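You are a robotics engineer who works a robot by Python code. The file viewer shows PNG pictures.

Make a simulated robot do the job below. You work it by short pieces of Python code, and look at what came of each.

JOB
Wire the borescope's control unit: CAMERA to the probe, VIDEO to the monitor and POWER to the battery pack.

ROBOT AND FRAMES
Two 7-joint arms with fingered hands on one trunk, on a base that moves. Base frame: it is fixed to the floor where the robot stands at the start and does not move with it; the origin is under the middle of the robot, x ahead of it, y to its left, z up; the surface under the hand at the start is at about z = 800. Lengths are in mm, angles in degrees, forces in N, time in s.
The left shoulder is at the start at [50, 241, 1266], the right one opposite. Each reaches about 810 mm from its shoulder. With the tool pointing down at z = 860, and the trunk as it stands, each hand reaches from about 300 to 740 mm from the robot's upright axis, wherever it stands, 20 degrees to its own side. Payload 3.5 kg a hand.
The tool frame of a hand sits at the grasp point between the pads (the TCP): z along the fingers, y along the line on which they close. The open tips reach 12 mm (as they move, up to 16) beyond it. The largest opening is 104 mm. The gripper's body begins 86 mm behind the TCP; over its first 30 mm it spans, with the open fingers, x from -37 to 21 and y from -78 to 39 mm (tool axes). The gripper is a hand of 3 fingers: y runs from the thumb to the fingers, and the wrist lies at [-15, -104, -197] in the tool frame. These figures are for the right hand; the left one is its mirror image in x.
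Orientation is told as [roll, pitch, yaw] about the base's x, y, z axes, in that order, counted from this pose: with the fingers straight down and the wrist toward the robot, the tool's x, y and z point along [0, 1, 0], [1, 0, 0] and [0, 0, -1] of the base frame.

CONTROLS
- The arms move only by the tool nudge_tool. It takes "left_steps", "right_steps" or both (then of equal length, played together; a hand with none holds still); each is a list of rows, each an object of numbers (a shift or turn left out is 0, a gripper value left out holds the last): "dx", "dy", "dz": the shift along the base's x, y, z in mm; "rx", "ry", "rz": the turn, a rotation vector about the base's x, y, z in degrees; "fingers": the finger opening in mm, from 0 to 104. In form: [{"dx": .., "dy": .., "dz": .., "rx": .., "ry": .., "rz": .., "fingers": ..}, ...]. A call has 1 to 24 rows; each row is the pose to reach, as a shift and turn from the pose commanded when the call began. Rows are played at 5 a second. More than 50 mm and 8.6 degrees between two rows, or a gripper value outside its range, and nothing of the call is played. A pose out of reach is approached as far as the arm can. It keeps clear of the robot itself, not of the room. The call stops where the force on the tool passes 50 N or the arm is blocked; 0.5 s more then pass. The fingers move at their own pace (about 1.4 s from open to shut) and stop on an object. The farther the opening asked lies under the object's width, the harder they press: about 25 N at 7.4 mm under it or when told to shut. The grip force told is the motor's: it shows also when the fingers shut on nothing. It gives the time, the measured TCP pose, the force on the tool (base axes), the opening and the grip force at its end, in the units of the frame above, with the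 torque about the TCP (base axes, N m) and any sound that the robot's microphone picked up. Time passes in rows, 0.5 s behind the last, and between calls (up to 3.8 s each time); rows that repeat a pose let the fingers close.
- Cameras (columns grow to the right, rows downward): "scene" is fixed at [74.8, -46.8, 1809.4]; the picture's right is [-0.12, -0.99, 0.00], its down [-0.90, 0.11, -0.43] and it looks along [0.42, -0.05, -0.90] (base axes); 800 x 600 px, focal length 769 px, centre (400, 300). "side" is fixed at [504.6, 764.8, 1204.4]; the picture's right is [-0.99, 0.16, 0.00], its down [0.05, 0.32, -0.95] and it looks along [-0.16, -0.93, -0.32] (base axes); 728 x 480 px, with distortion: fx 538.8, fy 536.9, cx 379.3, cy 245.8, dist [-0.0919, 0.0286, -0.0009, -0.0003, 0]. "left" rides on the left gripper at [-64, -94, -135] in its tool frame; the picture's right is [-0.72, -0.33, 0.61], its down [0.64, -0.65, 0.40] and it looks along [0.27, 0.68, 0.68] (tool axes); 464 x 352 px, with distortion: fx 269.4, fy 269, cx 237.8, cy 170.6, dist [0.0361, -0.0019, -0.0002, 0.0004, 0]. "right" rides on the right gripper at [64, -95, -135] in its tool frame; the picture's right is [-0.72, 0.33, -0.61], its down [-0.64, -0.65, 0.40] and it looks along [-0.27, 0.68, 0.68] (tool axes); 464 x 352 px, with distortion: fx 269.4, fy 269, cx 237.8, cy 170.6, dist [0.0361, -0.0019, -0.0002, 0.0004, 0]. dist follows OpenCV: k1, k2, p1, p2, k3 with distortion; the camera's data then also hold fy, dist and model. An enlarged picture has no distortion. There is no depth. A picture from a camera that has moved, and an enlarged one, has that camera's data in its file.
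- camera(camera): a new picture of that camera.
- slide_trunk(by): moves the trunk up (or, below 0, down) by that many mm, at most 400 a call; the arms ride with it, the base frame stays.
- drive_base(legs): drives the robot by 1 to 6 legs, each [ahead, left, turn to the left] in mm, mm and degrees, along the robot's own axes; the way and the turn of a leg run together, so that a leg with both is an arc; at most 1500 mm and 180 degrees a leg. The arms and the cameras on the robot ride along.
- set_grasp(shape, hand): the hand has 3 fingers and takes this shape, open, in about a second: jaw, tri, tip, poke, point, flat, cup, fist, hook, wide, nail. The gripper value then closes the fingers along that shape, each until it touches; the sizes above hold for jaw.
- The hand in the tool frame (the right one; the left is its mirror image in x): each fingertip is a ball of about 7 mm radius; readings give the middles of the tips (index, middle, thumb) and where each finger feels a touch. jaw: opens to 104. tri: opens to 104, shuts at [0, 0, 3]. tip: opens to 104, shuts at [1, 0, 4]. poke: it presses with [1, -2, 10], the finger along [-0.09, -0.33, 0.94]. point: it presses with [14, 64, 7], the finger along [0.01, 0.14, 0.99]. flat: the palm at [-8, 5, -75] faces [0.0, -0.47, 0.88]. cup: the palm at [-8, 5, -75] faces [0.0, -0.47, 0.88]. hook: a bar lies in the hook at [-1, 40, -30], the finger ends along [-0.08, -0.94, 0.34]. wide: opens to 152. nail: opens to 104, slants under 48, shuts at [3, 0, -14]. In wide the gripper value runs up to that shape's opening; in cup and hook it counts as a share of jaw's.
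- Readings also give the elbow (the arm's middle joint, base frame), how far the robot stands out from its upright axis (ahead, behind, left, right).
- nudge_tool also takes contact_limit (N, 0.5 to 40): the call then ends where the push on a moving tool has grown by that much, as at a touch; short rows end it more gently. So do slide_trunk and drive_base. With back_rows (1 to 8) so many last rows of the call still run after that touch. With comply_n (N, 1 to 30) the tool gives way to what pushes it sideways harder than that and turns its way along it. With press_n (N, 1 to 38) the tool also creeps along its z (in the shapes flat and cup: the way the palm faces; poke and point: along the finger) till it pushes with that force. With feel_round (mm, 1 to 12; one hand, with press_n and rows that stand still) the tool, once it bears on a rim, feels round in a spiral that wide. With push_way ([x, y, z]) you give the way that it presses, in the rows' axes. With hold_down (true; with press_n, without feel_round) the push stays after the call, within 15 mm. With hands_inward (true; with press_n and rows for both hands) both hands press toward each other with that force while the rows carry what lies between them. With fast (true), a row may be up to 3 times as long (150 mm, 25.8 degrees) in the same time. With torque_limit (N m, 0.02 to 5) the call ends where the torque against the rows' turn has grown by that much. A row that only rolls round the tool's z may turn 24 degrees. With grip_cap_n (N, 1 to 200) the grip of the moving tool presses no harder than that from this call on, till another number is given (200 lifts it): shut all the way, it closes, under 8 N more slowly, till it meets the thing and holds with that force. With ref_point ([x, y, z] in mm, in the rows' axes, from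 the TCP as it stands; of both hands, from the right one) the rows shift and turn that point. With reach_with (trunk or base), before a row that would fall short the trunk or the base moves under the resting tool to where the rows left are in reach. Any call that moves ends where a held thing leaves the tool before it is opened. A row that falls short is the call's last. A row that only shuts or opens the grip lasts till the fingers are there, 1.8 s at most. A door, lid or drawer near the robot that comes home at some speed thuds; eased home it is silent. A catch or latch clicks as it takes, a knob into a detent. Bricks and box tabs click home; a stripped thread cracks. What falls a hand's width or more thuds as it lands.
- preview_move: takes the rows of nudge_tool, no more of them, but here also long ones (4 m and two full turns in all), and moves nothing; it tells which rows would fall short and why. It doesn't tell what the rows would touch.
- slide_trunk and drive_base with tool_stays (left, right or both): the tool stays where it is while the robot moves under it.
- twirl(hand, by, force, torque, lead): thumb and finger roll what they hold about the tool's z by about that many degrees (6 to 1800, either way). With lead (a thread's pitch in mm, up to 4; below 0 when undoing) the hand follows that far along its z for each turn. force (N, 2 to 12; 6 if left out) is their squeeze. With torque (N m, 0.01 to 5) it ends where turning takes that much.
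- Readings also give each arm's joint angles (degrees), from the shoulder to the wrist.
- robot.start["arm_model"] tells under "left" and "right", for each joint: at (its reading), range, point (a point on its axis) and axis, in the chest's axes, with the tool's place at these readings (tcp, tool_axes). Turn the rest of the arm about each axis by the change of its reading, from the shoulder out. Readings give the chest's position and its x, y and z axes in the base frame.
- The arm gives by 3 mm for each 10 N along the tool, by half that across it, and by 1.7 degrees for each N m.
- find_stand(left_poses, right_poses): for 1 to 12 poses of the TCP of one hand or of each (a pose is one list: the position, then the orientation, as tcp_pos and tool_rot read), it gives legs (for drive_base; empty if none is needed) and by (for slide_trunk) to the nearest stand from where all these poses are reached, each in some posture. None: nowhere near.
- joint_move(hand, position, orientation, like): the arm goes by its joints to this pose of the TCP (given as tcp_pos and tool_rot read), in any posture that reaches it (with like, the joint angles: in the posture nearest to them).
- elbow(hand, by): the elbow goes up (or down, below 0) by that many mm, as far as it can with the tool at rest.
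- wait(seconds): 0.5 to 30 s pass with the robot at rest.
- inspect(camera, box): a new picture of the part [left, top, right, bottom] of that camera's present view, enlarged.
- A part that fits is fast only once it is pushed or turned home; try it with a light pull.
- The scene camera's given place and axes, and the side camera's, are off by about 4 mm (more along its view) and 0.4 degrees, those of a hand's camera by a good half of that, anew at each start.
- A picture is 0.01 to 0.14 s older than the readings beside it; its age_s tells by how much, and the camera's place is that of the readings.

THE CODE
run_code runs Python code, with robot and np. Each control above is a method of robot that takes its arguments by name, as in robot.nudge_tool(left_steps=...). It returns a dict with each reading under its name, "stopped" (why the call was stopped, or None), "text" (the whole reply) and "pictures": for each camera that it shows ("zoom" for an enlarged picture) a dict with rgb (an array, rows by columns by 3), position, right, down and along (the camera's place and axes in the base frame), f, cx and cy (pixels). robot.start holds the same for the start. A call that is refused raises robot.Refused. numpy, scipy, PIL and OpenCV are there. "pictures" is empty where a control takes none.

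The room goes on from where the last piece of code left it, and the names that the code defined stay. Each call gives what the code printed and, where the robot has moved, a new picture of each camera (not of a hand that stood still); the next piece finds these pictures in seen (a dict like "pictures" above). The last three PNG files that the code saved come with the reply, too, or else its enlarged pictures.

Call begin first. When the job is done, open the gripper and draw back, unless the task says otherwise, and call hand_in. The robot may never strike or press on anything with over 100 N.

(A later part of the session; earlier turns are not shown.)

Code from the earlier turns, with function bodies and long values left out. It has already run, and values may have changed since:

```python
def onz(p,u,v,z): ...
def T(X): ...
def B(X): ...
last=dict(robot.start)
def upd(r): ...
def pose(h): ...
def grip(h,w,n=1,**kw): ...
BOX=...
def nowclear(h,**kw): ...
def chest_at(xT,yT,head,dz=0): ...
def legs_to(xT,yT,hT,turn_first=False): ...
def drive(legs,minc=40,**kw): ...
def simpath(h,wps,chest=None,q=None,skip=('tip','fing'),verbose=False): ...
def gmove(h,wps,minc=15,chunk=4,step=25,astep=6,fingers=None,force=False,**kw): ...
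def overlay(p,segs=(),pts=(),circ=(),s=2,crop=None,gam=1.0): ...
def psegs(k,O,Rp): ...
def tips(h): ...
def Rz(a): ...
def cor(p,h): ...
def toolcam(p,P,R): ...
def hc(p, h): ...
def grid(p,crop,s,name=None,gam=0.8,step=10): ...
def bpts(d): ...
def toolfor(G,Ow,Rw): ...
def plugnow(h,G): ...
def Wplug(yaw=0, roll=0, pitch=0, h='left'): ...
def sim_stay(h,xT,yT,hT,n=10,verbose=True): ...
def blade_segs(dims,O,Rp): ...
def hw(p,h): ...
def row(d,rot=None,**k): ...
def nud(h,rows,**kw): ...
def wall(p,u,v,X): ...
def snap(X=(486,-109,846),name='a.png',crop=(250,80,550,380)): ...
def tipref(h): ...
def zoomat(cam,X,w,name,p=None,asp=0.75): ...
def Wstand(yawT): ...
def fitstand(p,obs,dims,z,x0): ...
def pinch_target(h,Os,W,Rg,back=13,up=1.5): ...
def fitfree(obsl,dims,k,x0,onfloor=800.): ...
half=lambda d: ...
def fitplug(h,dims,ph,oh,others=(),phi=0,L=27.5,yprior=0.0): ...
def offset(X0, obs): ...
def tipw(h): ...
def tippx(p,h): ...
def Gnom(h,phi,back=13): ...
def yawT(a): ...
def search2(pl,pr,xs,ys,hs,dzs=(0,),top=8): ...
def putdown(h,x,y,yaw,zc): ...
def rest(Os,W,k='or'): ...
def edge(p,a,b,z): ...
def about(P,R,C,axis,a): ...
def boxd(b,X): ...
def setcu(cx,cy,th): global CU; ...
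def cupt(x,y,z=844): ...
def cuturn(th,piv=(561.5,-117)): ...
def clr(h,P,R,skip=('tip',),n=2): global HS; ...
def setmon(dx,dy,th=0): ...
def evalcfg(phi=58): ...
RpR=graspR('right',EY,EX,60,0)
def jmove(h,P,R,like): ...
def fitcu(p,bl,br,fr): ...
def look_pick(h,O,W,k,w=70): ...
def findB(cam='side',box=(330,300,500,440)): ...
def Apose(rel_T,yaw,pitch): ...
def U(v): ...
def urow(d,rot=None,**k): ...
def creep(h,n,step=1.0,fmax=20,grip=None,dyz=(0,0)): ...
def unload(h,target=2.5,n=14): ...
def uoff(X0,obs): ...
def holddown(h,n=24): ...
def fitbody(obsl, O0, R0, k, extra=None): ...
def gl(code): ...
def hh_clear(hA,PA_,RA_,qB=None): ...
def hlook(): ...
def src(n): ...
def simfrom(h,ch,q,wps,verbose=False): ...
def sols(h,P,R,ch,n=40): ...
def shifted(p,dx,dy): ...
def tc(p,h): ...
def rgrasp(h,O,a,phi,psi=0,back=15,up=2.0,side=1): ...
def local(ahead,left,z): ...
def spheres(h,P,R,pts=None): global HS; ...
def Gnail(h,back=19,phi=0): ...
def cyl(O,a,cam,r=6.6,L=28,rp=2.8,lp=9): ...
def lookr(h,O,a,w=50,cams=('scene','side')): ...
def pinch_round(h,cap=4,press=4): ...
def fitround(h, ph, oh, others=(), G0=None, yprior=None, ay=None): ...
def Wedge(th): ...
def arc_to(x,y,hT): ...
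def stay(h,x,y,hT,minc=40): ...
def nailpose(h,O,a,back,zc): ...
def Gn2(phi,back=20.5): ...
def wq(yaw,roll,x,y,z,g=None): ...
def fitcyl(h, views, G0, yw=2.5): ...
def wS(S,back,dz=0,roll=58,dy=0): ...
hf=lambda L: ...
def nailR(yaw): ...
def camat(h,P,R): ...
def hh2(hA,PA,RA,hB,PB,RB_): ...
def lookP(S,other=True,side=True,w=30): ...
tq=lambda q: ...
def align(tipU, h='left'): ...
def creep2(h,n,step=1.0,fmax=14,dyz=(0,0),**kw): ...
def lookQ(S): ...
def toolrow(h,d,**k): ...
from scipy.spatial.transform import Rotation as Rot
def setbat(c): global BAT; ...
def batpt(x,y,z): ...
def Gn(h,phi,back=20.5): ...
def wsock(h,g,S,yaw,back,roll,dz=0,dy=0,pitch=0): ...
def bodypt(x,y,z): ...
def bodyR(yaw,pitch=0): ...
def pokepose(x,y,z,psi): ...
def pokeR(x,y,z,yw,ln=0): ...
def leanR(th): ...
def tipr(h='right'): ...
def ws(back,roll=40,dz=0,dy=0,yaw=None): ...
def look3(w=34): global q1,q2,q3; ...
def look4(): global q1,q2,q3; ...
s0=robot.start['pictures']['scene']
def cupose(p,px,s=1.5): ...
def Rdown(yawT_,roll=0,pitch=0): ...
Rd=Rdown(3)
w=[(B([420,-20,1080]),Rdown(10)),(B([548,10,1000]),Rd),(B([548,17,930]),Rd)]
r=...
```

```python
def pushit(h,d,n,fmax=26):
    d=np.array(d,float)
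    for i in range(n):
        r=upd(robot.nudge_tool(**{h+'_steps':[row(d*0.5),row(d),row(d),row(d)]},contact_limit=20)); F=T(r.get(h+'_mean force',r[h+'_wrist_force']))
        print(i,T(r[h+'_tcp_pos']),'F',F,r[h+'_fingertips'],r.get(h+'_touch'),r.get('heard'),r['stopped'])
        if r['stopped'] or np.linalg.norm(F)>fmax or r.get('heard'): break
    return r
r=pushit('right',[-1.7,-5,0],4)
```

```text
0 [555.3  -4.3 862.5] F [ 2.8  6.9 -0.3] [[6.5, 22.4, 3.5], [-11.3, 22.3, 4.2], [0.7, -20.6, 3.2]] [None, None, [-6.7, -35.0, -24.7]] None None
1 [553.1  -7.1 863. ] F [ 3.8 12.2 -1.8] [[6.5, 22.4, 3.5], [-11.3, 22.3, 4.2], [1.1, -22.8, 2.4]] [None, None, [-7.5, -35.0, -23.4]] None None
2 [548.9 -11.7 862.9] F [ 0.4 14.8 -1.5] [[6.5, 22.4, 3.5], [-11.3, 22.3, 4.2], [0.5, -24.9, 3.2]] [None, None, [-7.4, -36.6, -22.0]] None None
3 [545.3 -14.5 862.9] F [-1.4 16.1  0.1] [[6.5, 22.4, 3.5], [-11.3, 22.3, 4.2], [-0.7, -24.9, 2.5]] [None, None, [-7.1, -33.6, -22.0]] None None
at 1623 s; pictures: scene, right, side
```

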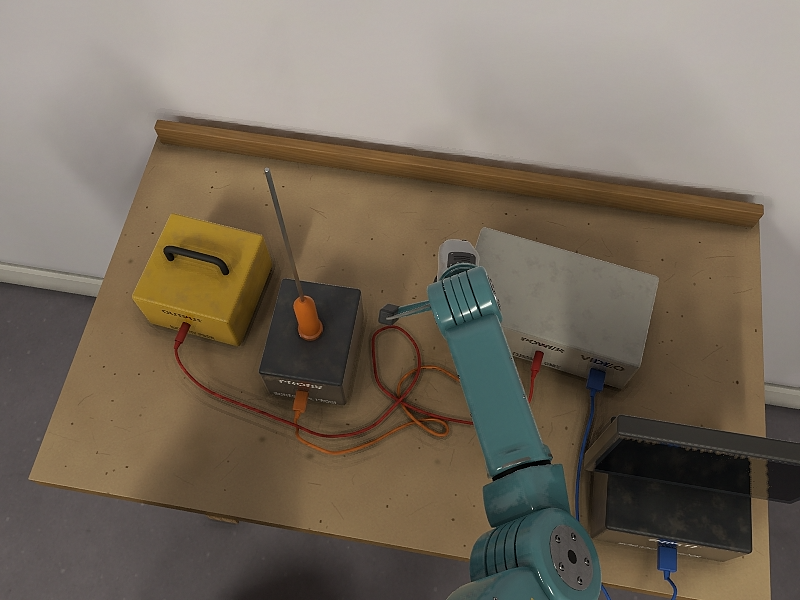

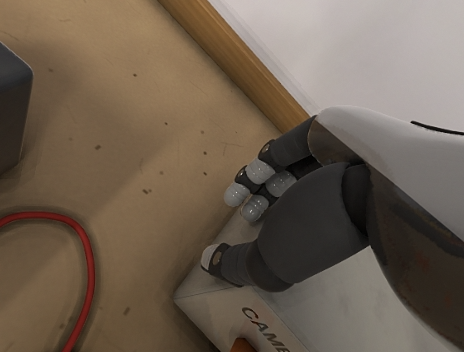

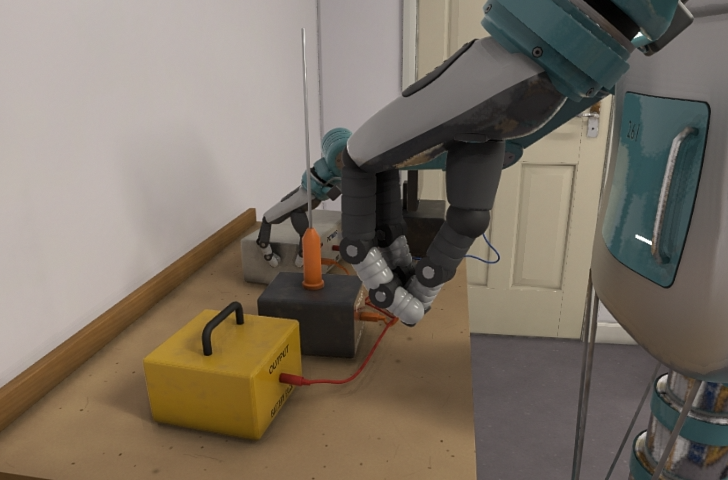

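```python
r=pushit('right',[-0.9,-5,0],4)
p=robot.camera(camera='scene')['pictures']['scene']; 
grid(p,(420,200,700,440),4,'a.png',step=10)
```

```text
0 [545.9 -19.  863.2] F [-2.4 16.9  0.1] [[6.5, 22.4, 3.5], [-11.3, 22.3, 4.2], [-0.4, -23.0, 2.8]] [None, None, [-7.8, -34.1, -22.6]] None None
1 [544.  -25.4 863.7] F [-2.7 16.1 -0.5] [[6.5, 22.4, 3.5], [-11.3, 22.3, 4.2], [-0.4, -23.0, 2.8]] [None, None, [-7.8, -33.0, -21.8]] None None
2 [543.8 -30.4 863.4] F [-2.9 15.4 -0.3] [[6.5, 22.4, 3.5], [-11.3, 22.3, 4.2], [-0.4, -23.0, 2.8]] [None, [-16.4, 20.9, 3.9], [-8.5, -34.2, -21.0]] None None
3 [542.9 -33.7 863.2] F [-1.9 16.   0.5] [[6.5, 22.4, 3.5], [-11.3, 22.3, 4.2], [-0.4, -23.0, 2.8]] [None, [-15.8, 21.4, 3.5], [-7.9, -35.1, -21.0]] None None
at 1627 s; pictures: scene, right, side, a.png
```

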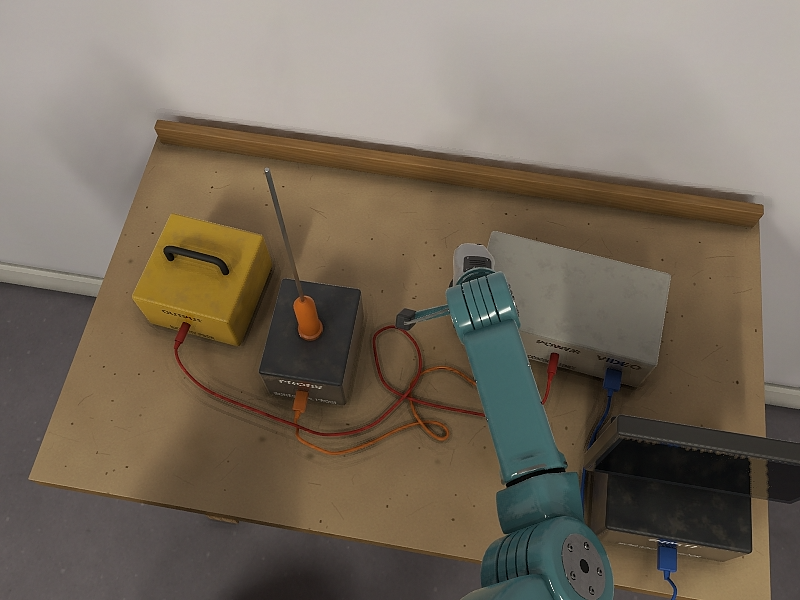

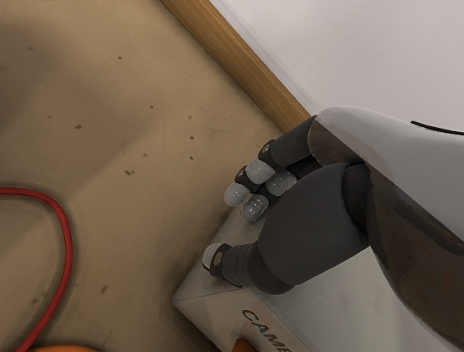

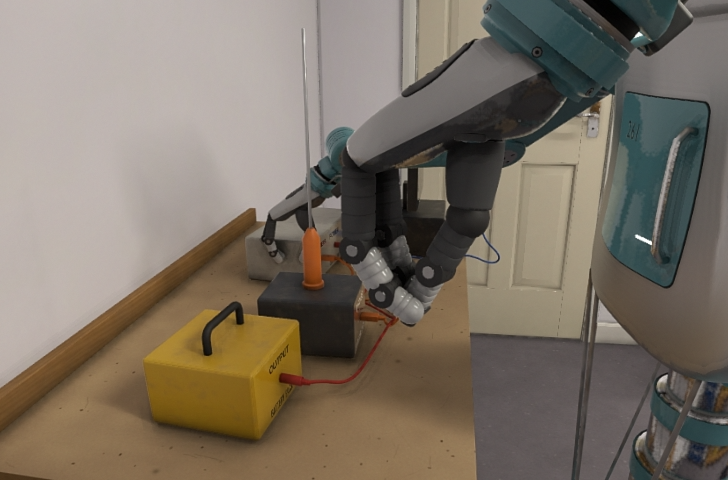

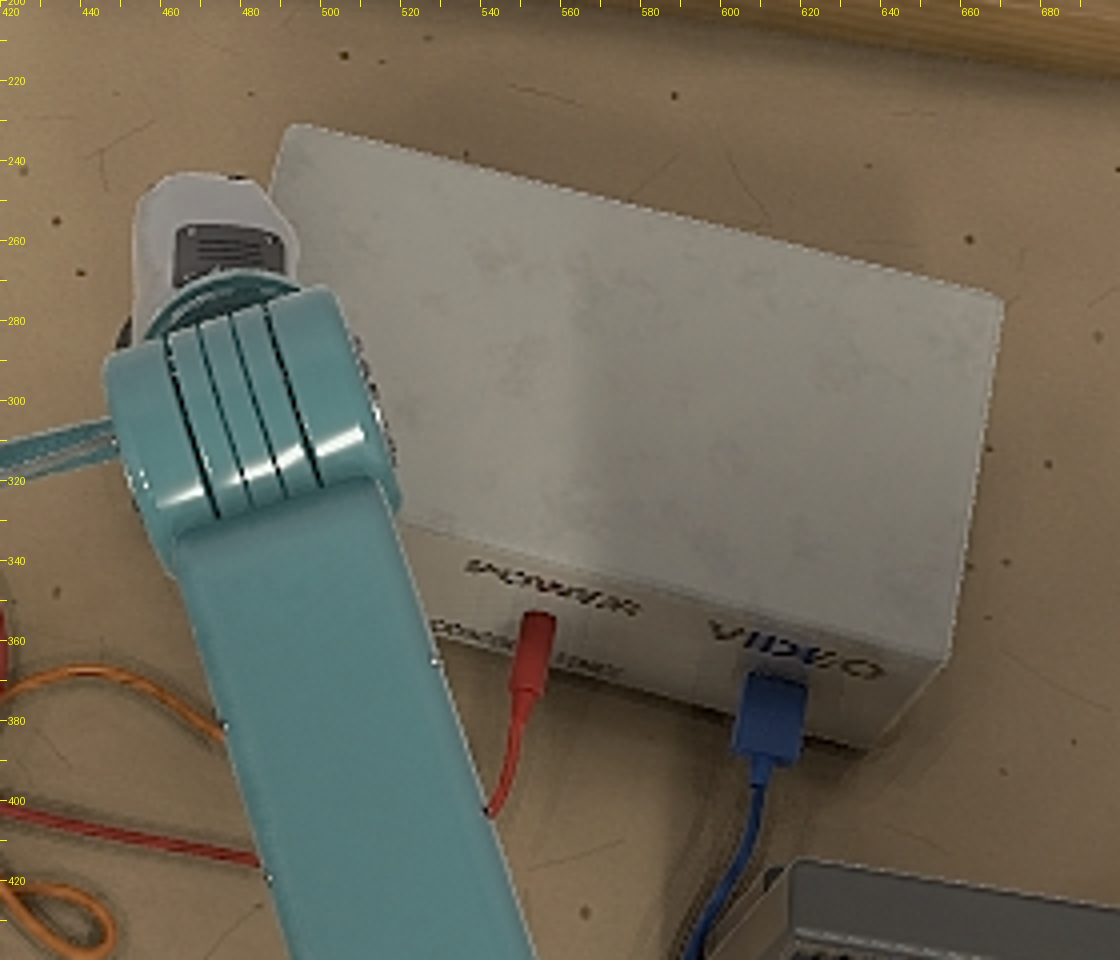

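```python
def cu3(p,bl,br,fr):
    C=[T(onz(p,u,v,889)) for u,v in (bl,br,fr)]; c=(C[0]+C[2])/2; d=C[0]-C[1]; return c[:2],round(float(np.degrees(np.arctan2(-d[0],d[1]))),1),np.linalg.norm(d)
print('start',cu3(s0,(741/1.5,361/1.5),(1013/1.5,399/1.5),(1012/1.5,538/1.5)))
print('now',cu3(p,(492,230.5),(671.5,274.5),(657,365)))
print(nowclear('right',skip=('tip','fing')))
```

```text
start (array([ 555.5, -188.1]), 0.3, np.float64(245.9664405944291))
now (array([ 557.1, -174.8]), -6.6, np.float64(247.23009691926427))
[('hand/cu', 45), ('fore/screen', 53), ('flange/cu', 86)]
at 1627 s; pictures: none, as the robot has not moved
```

```python
r=nud('right',[row([1,y,0]) for y in (4,8,14,22,26)])
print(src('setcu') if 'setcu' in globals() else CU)
CUn=(559.0,-173.3,-7.2)
for k in ('cu','orcam','blv','redp'): BOX[k]=tuple(BOX[k][:6])+CUn
r=gmove('right',[(B([545,-12,940]),Rd),(B([520,-60,990]),Rdown(5))])
def cupt(x,y,z): return B(np.array([CUn[0],CUn[1],0])+Rz(CUn[2])@np.array([x,y,z],float))
for nm,y in (('a',79),('b',0),('c',-81)):
    try:
        p=zoomat('right',cupt(-82,y,844),70,nm+'.png'); grid(p,(0,0,464,354),2,nm+'.png',gam=0.7)
    except Exception as e: print(nm,e)
```

```text
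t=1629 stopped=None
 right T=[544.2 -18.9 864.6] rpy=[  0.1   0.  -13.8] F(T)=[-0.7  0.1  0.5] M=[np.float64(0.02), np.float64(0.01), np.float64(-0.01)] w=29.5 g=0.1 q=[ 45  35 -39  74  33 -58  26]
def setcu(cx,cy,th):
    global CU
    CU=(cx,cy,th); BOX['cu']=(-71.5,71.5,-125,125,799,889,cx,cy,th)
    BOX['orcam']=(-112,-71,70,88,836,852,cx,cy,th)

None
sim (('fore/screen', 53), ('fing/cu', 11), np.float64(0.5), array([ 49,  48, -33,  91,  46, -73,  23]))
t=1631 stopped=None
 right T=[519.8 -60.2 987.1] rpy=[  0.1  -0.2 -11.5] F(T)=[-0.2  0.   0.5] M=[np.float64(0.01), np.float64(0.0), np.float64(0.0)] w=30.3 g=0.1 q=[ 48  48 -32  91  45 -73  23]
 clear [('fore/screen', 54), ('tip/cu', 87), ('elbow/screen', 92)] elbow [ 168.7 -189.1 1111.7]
at 1631 s; pictures: scene, right, side, a.png, b.png, c.png
```

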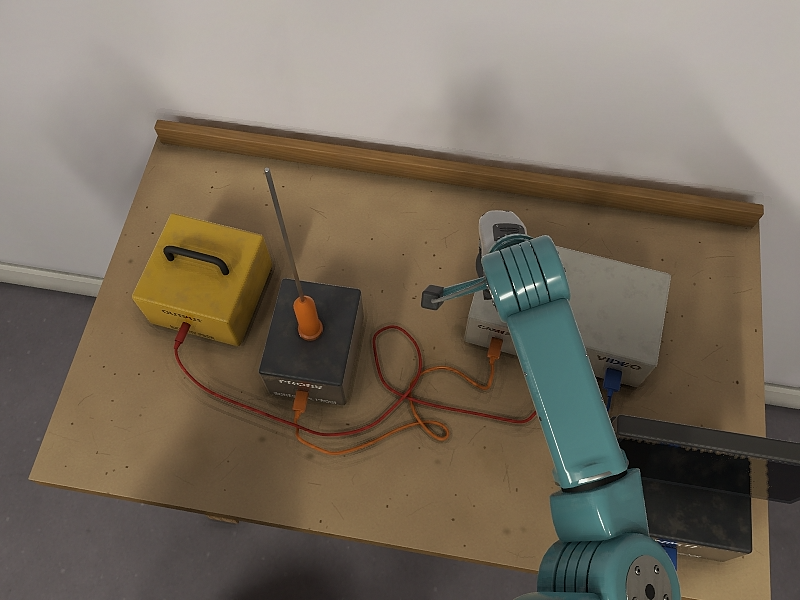

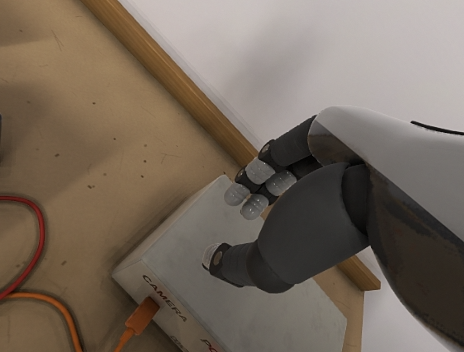

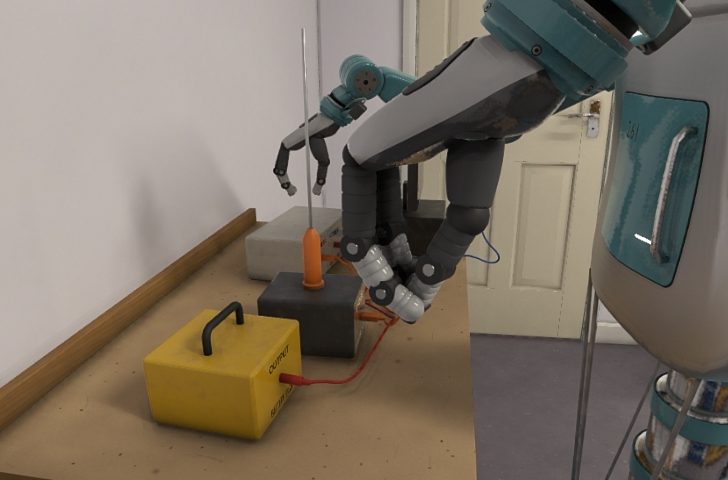

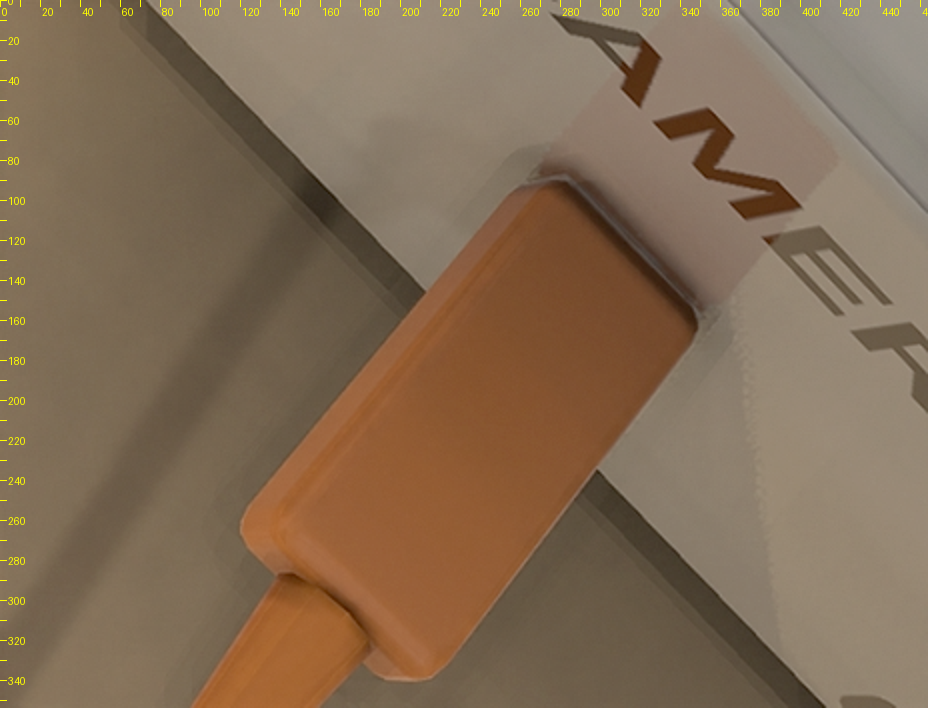

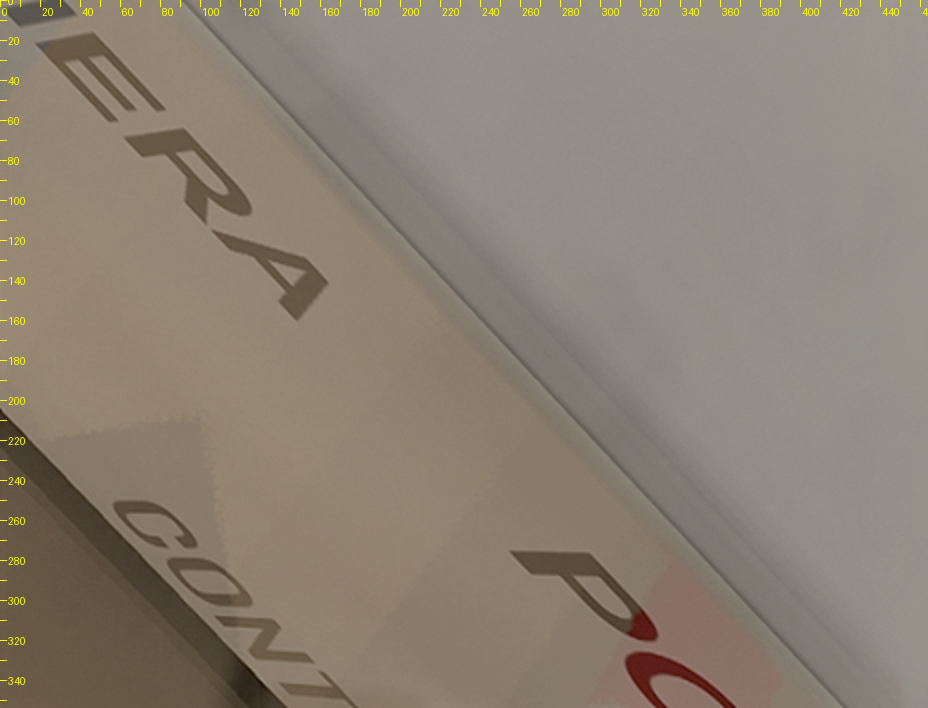

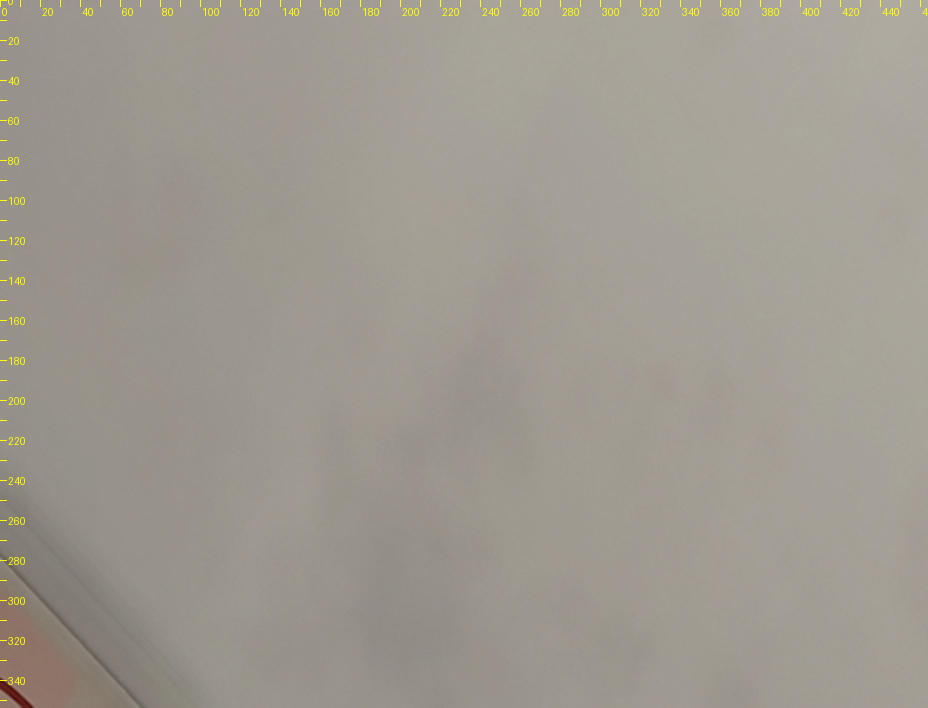

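```python
setcu(*CUn)
r=gmove('right',[(B([430,-30,1080]),Rdown(10)),(bodypt(400,-320,1130),bodyR(30))])
if r is not None: r=drive(legs_to(-270,200,0))
if r is not None: r=drive(legs_to(-270,-220,0))
if r is not None:
    print(last['right_joint angles'])
    w=[(B([230,-600,1060]),None),(B([332,-560,920]),RpR),(B([332,-480,845]),RpR),(B([332,-416,840]),RpR)]
    Pr,Rr_=pose('right'); w[0]=(w[0][0],Rot.from_rotvec(Rot.from_matrix(RpR@Rr_.T).as_rotvec()*0.5).as_matrix()@Rr_)
    ch=chest_at(-180,-220,-16.6); q=simfrom('right',ch,last['right_joint angles'],w,verbose=True)
```

```text
sim (('fore/screen', 63), ('tip/cu', 103), np.float64(0.1), array([ 34,  76,  -6, 127,  87, -80,  11]))
t=1635 stopped=None
 right T=[ 338.7  -41.2 1131. ] rpy=[-0.4  0.2 18.3] F(T)=[-0.2  0.5  0.1] M=[np.float64(0.0), np.float64(0.03), np.float64(-0.02)] w=30.3 g=0.1 q=[ 36  77  -8 127  87 -79  12]
 clear [('tip/screen', 154), ('fing/screen', 157), ('fing/rod', 174)] elbow [  72.  -278.2 1209.9]
legs [[-184.2  -25.3    0. ]
 [   0.     0.    -5.1]] {'left': ('wrist/scam', 173), 'right': ('tip/screen', 146), 'torso': ('table', 194)}
base [-269.2  204.2    0. ] 0.20000000000000284 None
legs [[  -2.3 -424.2    0. ]] {'left': ('fing/rod', 273), 'right': ('fing/screen', 162), 'torso': ('blloop', 226)}
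base [-271.8 -224.4    0. ] -0.09999999999999787 None
[36.5, 76.8, -8.5, 126.7, 86.9, -79.5, 11.7]
[ 220.9 -550.2 1133. ] [ 24  82  -1 125  91 -71  10] 0 ('hand/screen', 187) ('fing/screen', 124) [ -89.1 -758.8 1233. ]
[ 222.4 -558.5 1120.8] [  8  81  12 122  93 -68   8] 0 ('hand/screen', 185) ('fing/screen', 123) [-100.8 -759.4 1226.4]
[ 223.9 -566.8 1108.6] [  4  75  17 120  93 -70   7] 0 ('hand/screen', 184) ('fing/screen', 125) [-104.3 -754.2 1196.4]
[ 225.4 -575.1 1096.5] [  1  71  19 117  94 -71   5] 0 ('hand/screen', 186) ('fing/screen', 128) [-109.1 -749.  1176. ]
[ 227.  -583.4 1084.3] [  0  68  21 113  95 -71   3] 0 ('hand/screen', 189) ('fing/screen', 132) [-113.7 -743.8 1159.8]
[ 228.5 -591.7 1072.2] [ -2  65  22 110  97 -71   1] 0 ('hand/screen', 193) ('fing/screen', 138) [-117.8 -738.6 1146.2]
[ 230. -600. 1060.] [ -2  63  22 106  98 -71   0] 0 ('hand/screen', 200) ('fing/screen', 146) [-120.8 -733.4 1134.5]
[ 242.7 -595.  1042.5] [  1  61  17 102  99 -69  -1] 0 ('hand/screen', 190) ('fing/screen', 137) [-113.8 -728.4 1125.3]
[ 255.5 -590.  1025. ] [  4  59  12  98 100 -67  -2] 0 ('hand/screen', 183) ('fing/screen', 130) [-105.5 -721.4 1113.9]
[ 268.2 -585.  1007.5] [  7  56   8  94 100 -66  -3] 0 ('hand/screen', 178) ('fing/screen', 123) [ -96.2 -712.4 1101.1]
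[ 281. -580.  990.] [ 10  53   5  89 100 -65  -4] 0 ('hand/screen', 175) ('fing/screen', 117) [ -86.1 -701.9 1088.3]
[ 293.8 -575.   972.5] [ 13  49   3  84 101 -64  -5] 0 ('hand/screen', 173) ('tip/screen', 110) [ -75.1 -690.1 1076.2]
[ 306.5 -570.   955. ] [ 16  46   1  78 102 -64  -7] 0 ('hand/screen', 171) ('tip/screen', 105) [ -63.1 -677.3 1065.4]
[ 319.2 -565.   937.5] [ 19  42   0  71 102 -64 -10] 0 ('hand/screen', 169) ('tip/screen', 100) [ -49.6 -663.7 1056.3]
[ 332. -560.  920.] [ 22  39  -1  64 104 -65 -13] 0 ('hand/screen', 167) ('tip/screen', 96) [ -34.1 -649.4 1049.7]
[ 332. -544.  905.] [ 21  37  -2  64 103 -63 -13] 0 ('hand/screen', 151) ('tip/screen', 80) [ -35.6 -641.  1042. ]
[ 332. -528.  890.] [ 21  35  -3  64 102 -61 -14] 0 ('hand/screen', 135) ('tip/screen', 66) [ -36.  -631.9 1034.8]
[ 332. -512.  875.] [ 20  33  -4  63 101 -59 -16] 0 ('hand/screen', 119) ('tip/screen', 57) [ -35.3 -622.1 1028.1]
[ 332. -496.  860.] [ 20  31  -5  62 100 -58 -17] 0 ('hand/screen', 103) ('tip/table', 55) [ -34.4 -612.  1021.9]
[ 332. -480.  845.] [ 20  28  -5  61 100 -56 -19] 0 ('hand/screen', 89) ('tip/table', 34) [ -32.7 -601.3 1016.2]
[ 332.  -458.7  843.3] [ 19  27  -7  64  98 -54 -17] 0 ('hand/screen', 68) ('tip/table', 26) [ -36.5 -594.5 1011. ]
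[ 332.  -437.3  841.7] [ 18  26  -8  66  96 -51 -15] 0 ('hand/screen', 48) ('tip/mon', 20) [ -39.3 -587.3 1006.4]
[ 332. -416.  840.] [ 18  24 -10  68  94 -49 -13] 0 ('hand/screen', 29) ('tip/mon', -1) [ -41.2 -579.8 1002.2]
('hand/screen', 29) ('tip/mon', -1) 0.5 [ 18  24 -10  68  94 -49 -13]
at 1640 s; pictures: scene, right, left, side
```

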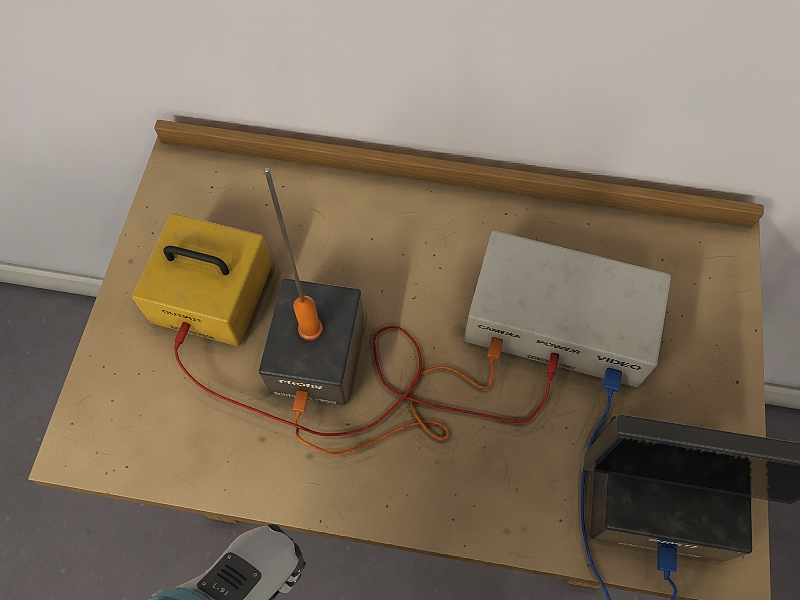

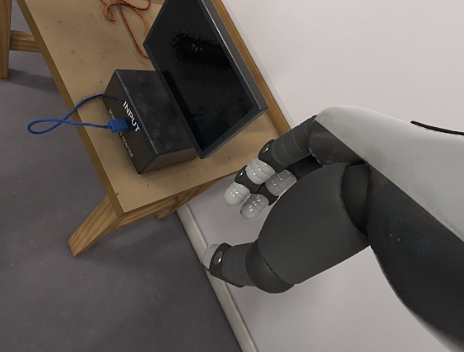

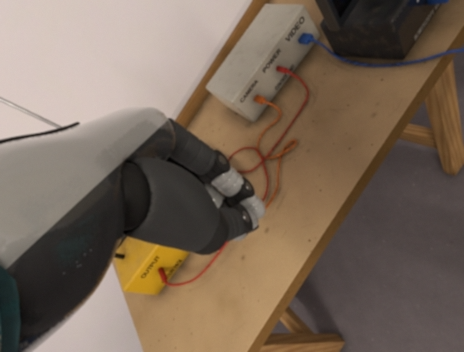

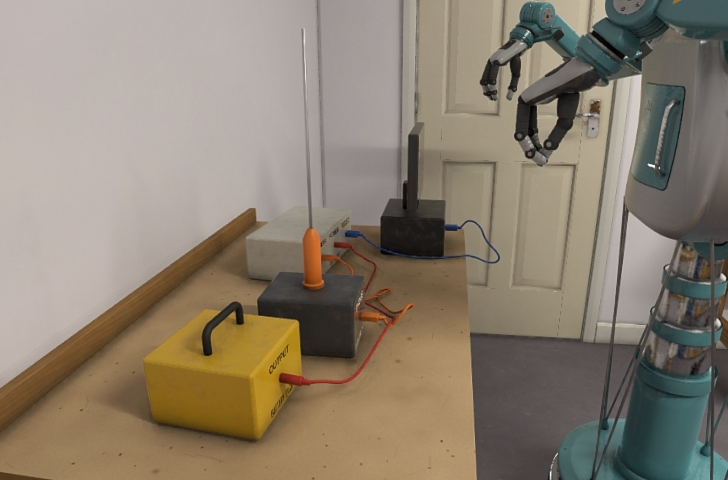

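```python
r=drive(legs_to(-180,-222,0))
if r is not None:
    Pr,Rr_=pose('right'); Rm=Rot.from_rotvec(Rot.from_matrix(RpR@Rr_.T).as_rotvec()*0.5).as_matrix()@Rr_
    r=gmove('right',[(B([230,-600,1060]),Rm),(B([332,-560,920]),RpR),(B([332,-470,848]),RpR)],fingers=70)
p=zoomat('left',cupt(-82,-81,844),60,'a.png'); grid(p,(0,0,464,354),2,'a.png',gam=0.7)
```

```text
legs [[91.8  2.6  0. ]] {'left': ('fing/rod', 187), 'right': ('fing/screen', 118), 'torso': ('blloop', 143)}
base [-179.8 -222.     0. ] 0.20000000000000284 None
sim (('hand/screen', 78), ('tip/table', 33), np.float64(0.3), array([ 18,  29,  -5,  68,  97, -54, -13]))
t=1647 stopped=None
 right T=[ 331.7 -470.2  846.4] rpy=[ 59.9  -0.1 -16.5] F(T)=[-0.4  0.1  0. ] M=[np.float64(0.01), np.float64(0.0), np.float64(0.0)] w=70.4 g=0.1 q=[ 18  27  -2  68  94 -56 -13]
 clear [('tip/table', 32), ('fing/table', 36), ('fing/screen', 52)] elbow [ -39.7 -597.3  997. ]
at 1647 s; pictures: scene, right, left, side, a.png
```

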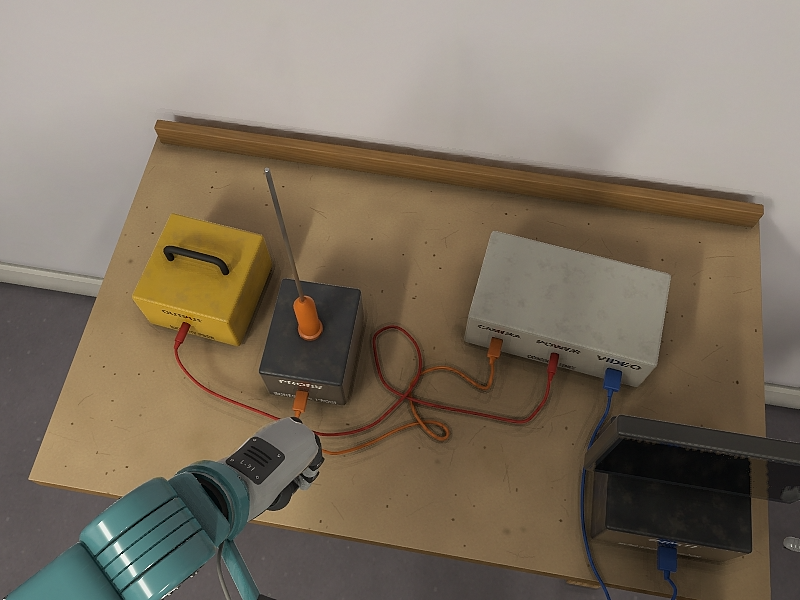

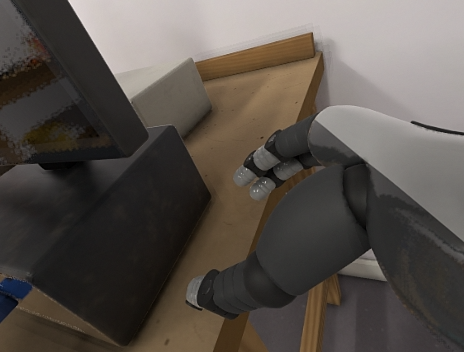

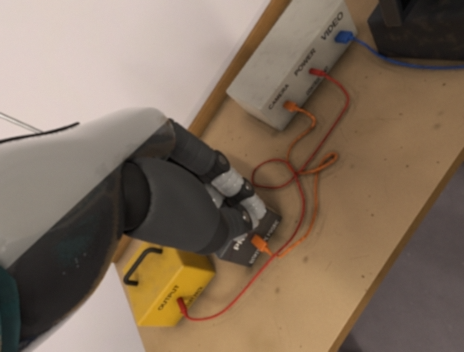

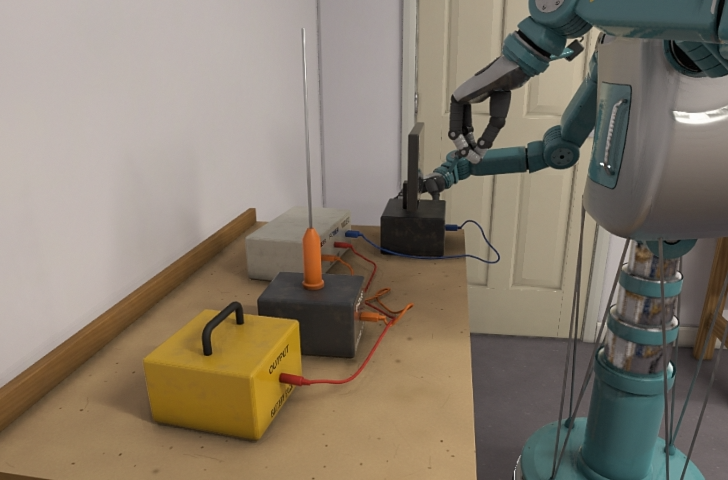

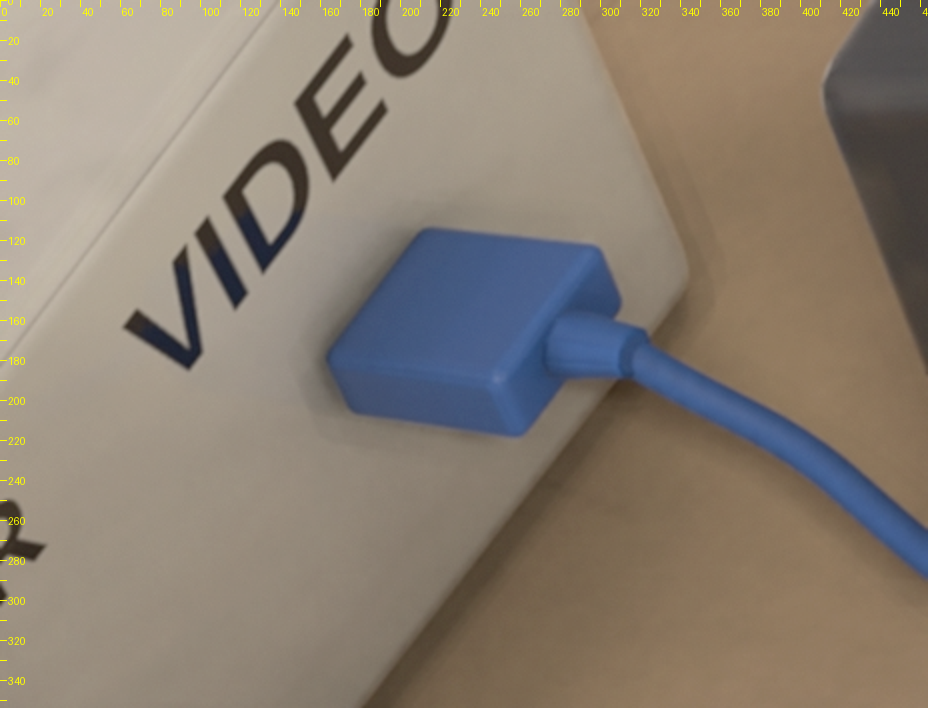

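```python
r=gmove('right',[(B([331,-432,840]),RpR)],contact_limit=3)
if r is not None:
    r=nud('right',[row([0,y,0]) for y in (4,8,12,16,20,24)],contact_limit=3)
    y0=T(r['right_tcp_pos'])[1]
    r=pushit('right',[0,6,0],6)
p=zoomat('left',B([410,-230,830]),130,'a.png'); grid(p,(0,0,464,354),2,'a.png',gam=0.7)
```

```text
sim (('hand/screen', 44), ('tip/mon', 15), np.float64(0.0), array([ 16,  24,  -5,  72,  91, -52, -10]))
t=1650 stopped=None
 right T=[ 332.3 -430.9  840.3] rpy=[ 59.9  -0.1 -16.5] F(T)=[ 0.   0.2 -0.1] M=[np.float64(0.01), np.float64(0.01), np.float64(-0.02)] w=70.4 g=0.0 q=[ 17  24  -5  71  91 -53 -10]
 clear [('tip/mon', 14), ('fing/mon', 20), ('tip/table', 23)] elbow [ -41.6 -582.6  988.9]
t=1651 stopped=stopped in row 5 (right hand): the force on the tool changed by as much as was asked; the commanded pose now lies on the row's line, as far along as the tool got
 right T=[ 330.2 -420.7  842.8] rpy=[ 60.   -0.2 -16.6] F(T)=[-0.4 -0.7  0.6] M=[np.float64(-0.01), np.float64(-0.01), np.float64(-0.04)] w=70.4 g=0.1 q=[ 16  23  -6  73  89 -51  -9]
   right_touch [[10.2, 45.7, 11.7], None, None]
0 [ 330.3 -419.   841.6] F [-1.7 -7.2  0.8] [[5.5, 42.2, 4.5], [-11.2, 42.1, 4.0], [-0.1, -43.3, 2.6]] [[9.7, 44.7, 10.8], None, None] None None
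1 [ 332.1 -418.1  841.9] F [ -1.6 -13.8  -0.2] [[5.5, 42.2, 4.5], [-11.2, 42.1, 4.0], [0.4, -44.2, 3.7]] [[9.5, 46.1, 10.9], None, [2.9, -49.0, 11.6]] None None
2 [ 333.3 -410.5  841.5] F [  1.3 -14.   -0.3] [[5.5, 43.9, 4.2], [-11.2, 42.1, 4.0], [-1.0, -42.0, 2.8]] [[10.3, 47.4, 9.9], None, [3.6, -47.6, 10.9]] None None
3 [ 332.1 -405.6  841.9] F [  1.1 -13.8   1.8] [[4.3, 43.2, 4.0], [-10.3, 38.7, 3.8], [-2.7, -40.8, 3.1]] [[9.3, 46.7, 11.1], None, [1.2, -44.8, 11.4]] None None
4 [ 333.4 -402.2  843.8] F [  1.4 -17.    2.5] [[3.6, 42.2, 3.0], [-11.3, 40.8, 3.5], [-4.2, -40.9, 2.4]] [[8.5, 44.8, 10.7], None, [0.1, -46.9, 12.3]] None None
5 [ 331.7 -394.6  844.6] F [  0.9 -17.1   2. ] [[3.6, 42.2, 3.0], [-11.3, 40.8, 3.5], [-4.2, -40.9, 2.4]] [[8.2, 45.7, 10.9], None, [0.6, -46.0, 10.5]] None None
at 1658 s; pictures: scene, right, side, a.png
```

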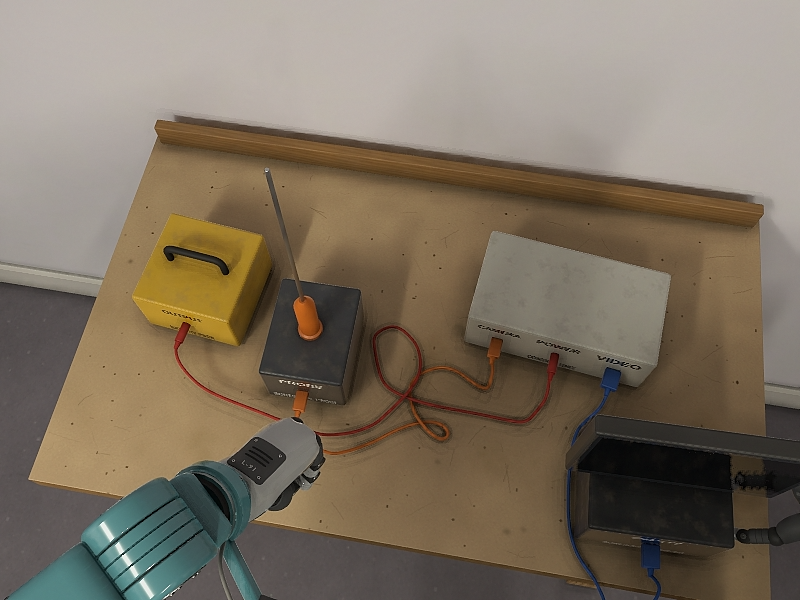

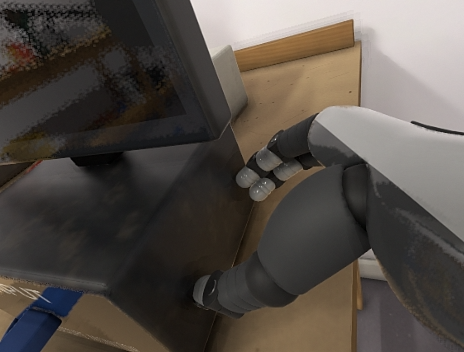

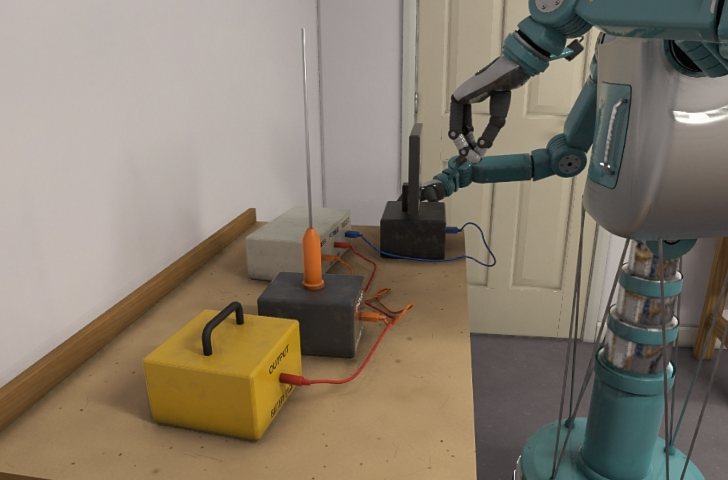

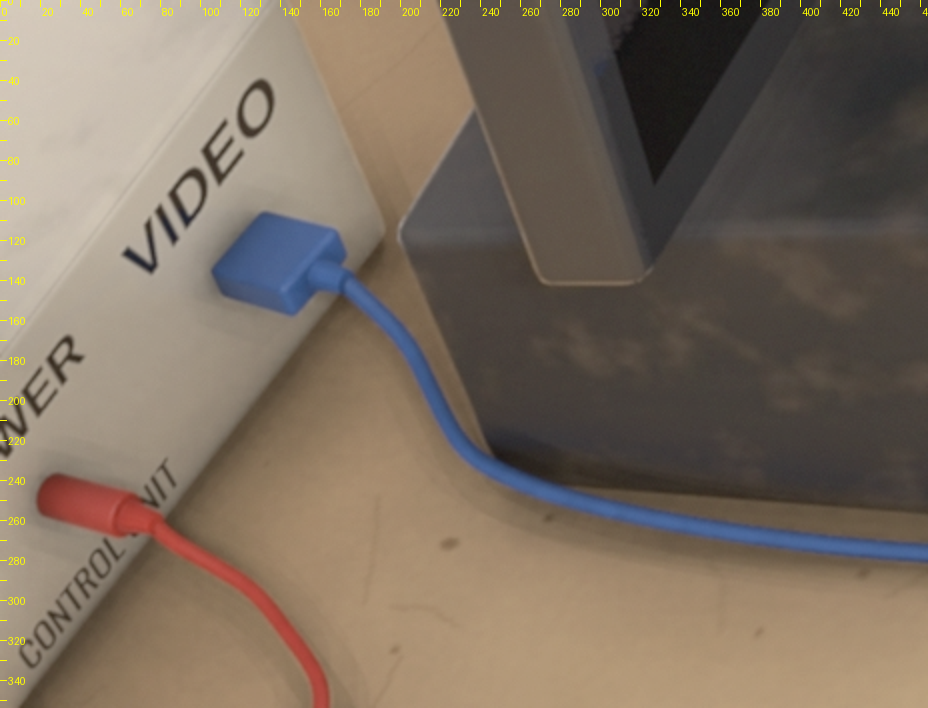

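```python
p=zoomat('scene',cupt(-90,-81,844),70,'a.png'); grid(p,(0,0,800,600),1,'a.png',gam=0.8,step=25)
p=zoomat('left',cupt(-82,-81,844),60,'b.png'); grid(p,(0,0,464,354),2,'b.png',gam=0.7)
p=zoomat('side',cupt(-100,-81,835),70,'c.png'); grid(p,(0,0,728,480),1,'c.png',gam=0.8,step=25)
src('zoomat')
```

```text
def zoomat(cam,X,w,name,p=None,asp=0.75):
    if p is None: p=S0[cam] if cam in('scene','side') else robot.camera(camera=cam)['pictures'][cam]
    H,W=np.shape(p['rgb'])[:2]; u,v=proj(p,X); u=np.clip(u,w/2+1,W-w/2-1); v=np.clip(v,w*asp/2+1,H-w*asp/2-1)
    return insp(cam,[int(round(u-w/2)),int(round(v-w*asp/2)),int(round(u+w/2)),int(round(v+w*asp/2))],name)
at 1658 s; pictures: a.png, b.png, c.png
```

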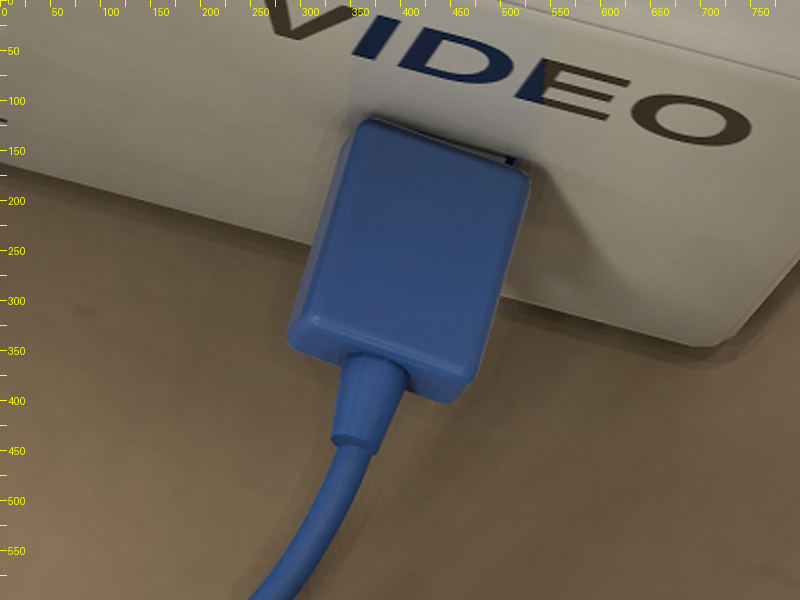

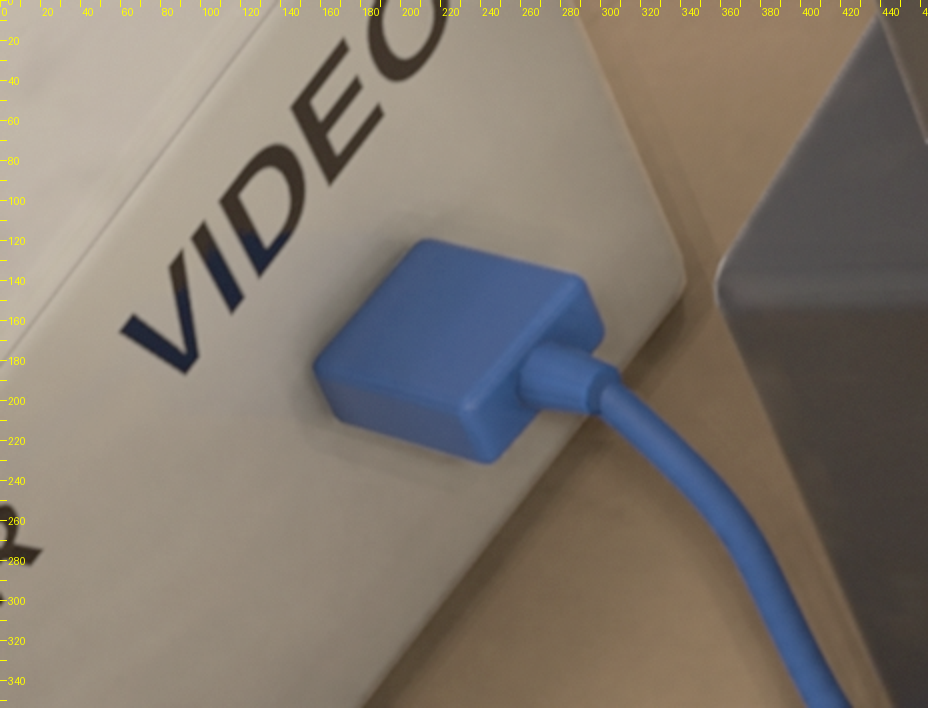

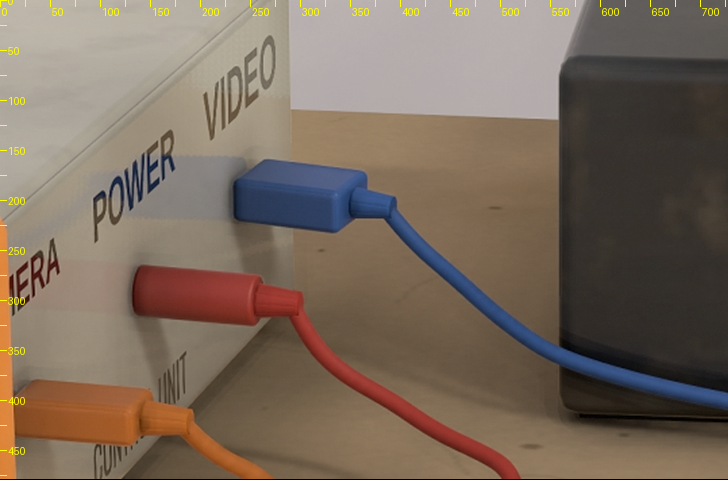

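```python
r=pushit('right',[0,6,-0.3],4)
def lookv():
    p=zoomat('scene',cupt(-90,-81,844),70,'a.png'); grid(p,(0,0,800,600),1,'a.png',gam=0.8,step=25)
    p=zoomat('left',cupt(-82,-81,844),60,'b.png'); grid(p,(0,0,464,354),2,'b.png',gam=0.7)
    p=zoomat('side',cupt(-130,-70,835),130,'c.png'); grid(p,(0,0,728,480),1,'c.png',gam=0.8,step=25)
lookv()
```

```text
0 [ 332.6 -390.1  843.2] F [  0.8 -17.2   2.2] [[4.0, 43.3, 2.4], [-11.3, 40.8, 3.5], [-4.2, -40.9, 2.4]] [[7.8, 46.0, 11.2], None, [-0.4, -46.1, 10.7]] None None
1 [ 332.5 -383.1  843.1] F [  0.6 -16.7   2.5] [[4.0, 43.3, 2.4], [-11.3, 40.8, 3.5], [-4.2, -40.9, 2.4]] [[8.2, 44.8, 11.3], None, [-0.5, -45.6, 11.2]] None None
2 [ 332.  -376.5  842.6] F [  0.1 -17.3   2.2] [[4.0, 43.3, 2.4], [-11.3, 40.8, 3.5], [-3.8, -41.8, 3.3]] [[8.1, 45.8, 10.9], None, [-0.6, -47.2, 11.8]] None None
3 [ 332.3 -371.8  841.4] F [  0.8 -17.1   1.9] [[4.0, 43.3, 2.4], [-11.3, 40.8, 3.5], [-3.8, -41.8, 3.3]] [[8.2, 46.1, 10.7], None, [-0.7, -47.3, 11.2]] None None
at 1662 s; pictures: scene, right, side, a.png, b.png, c.png
```

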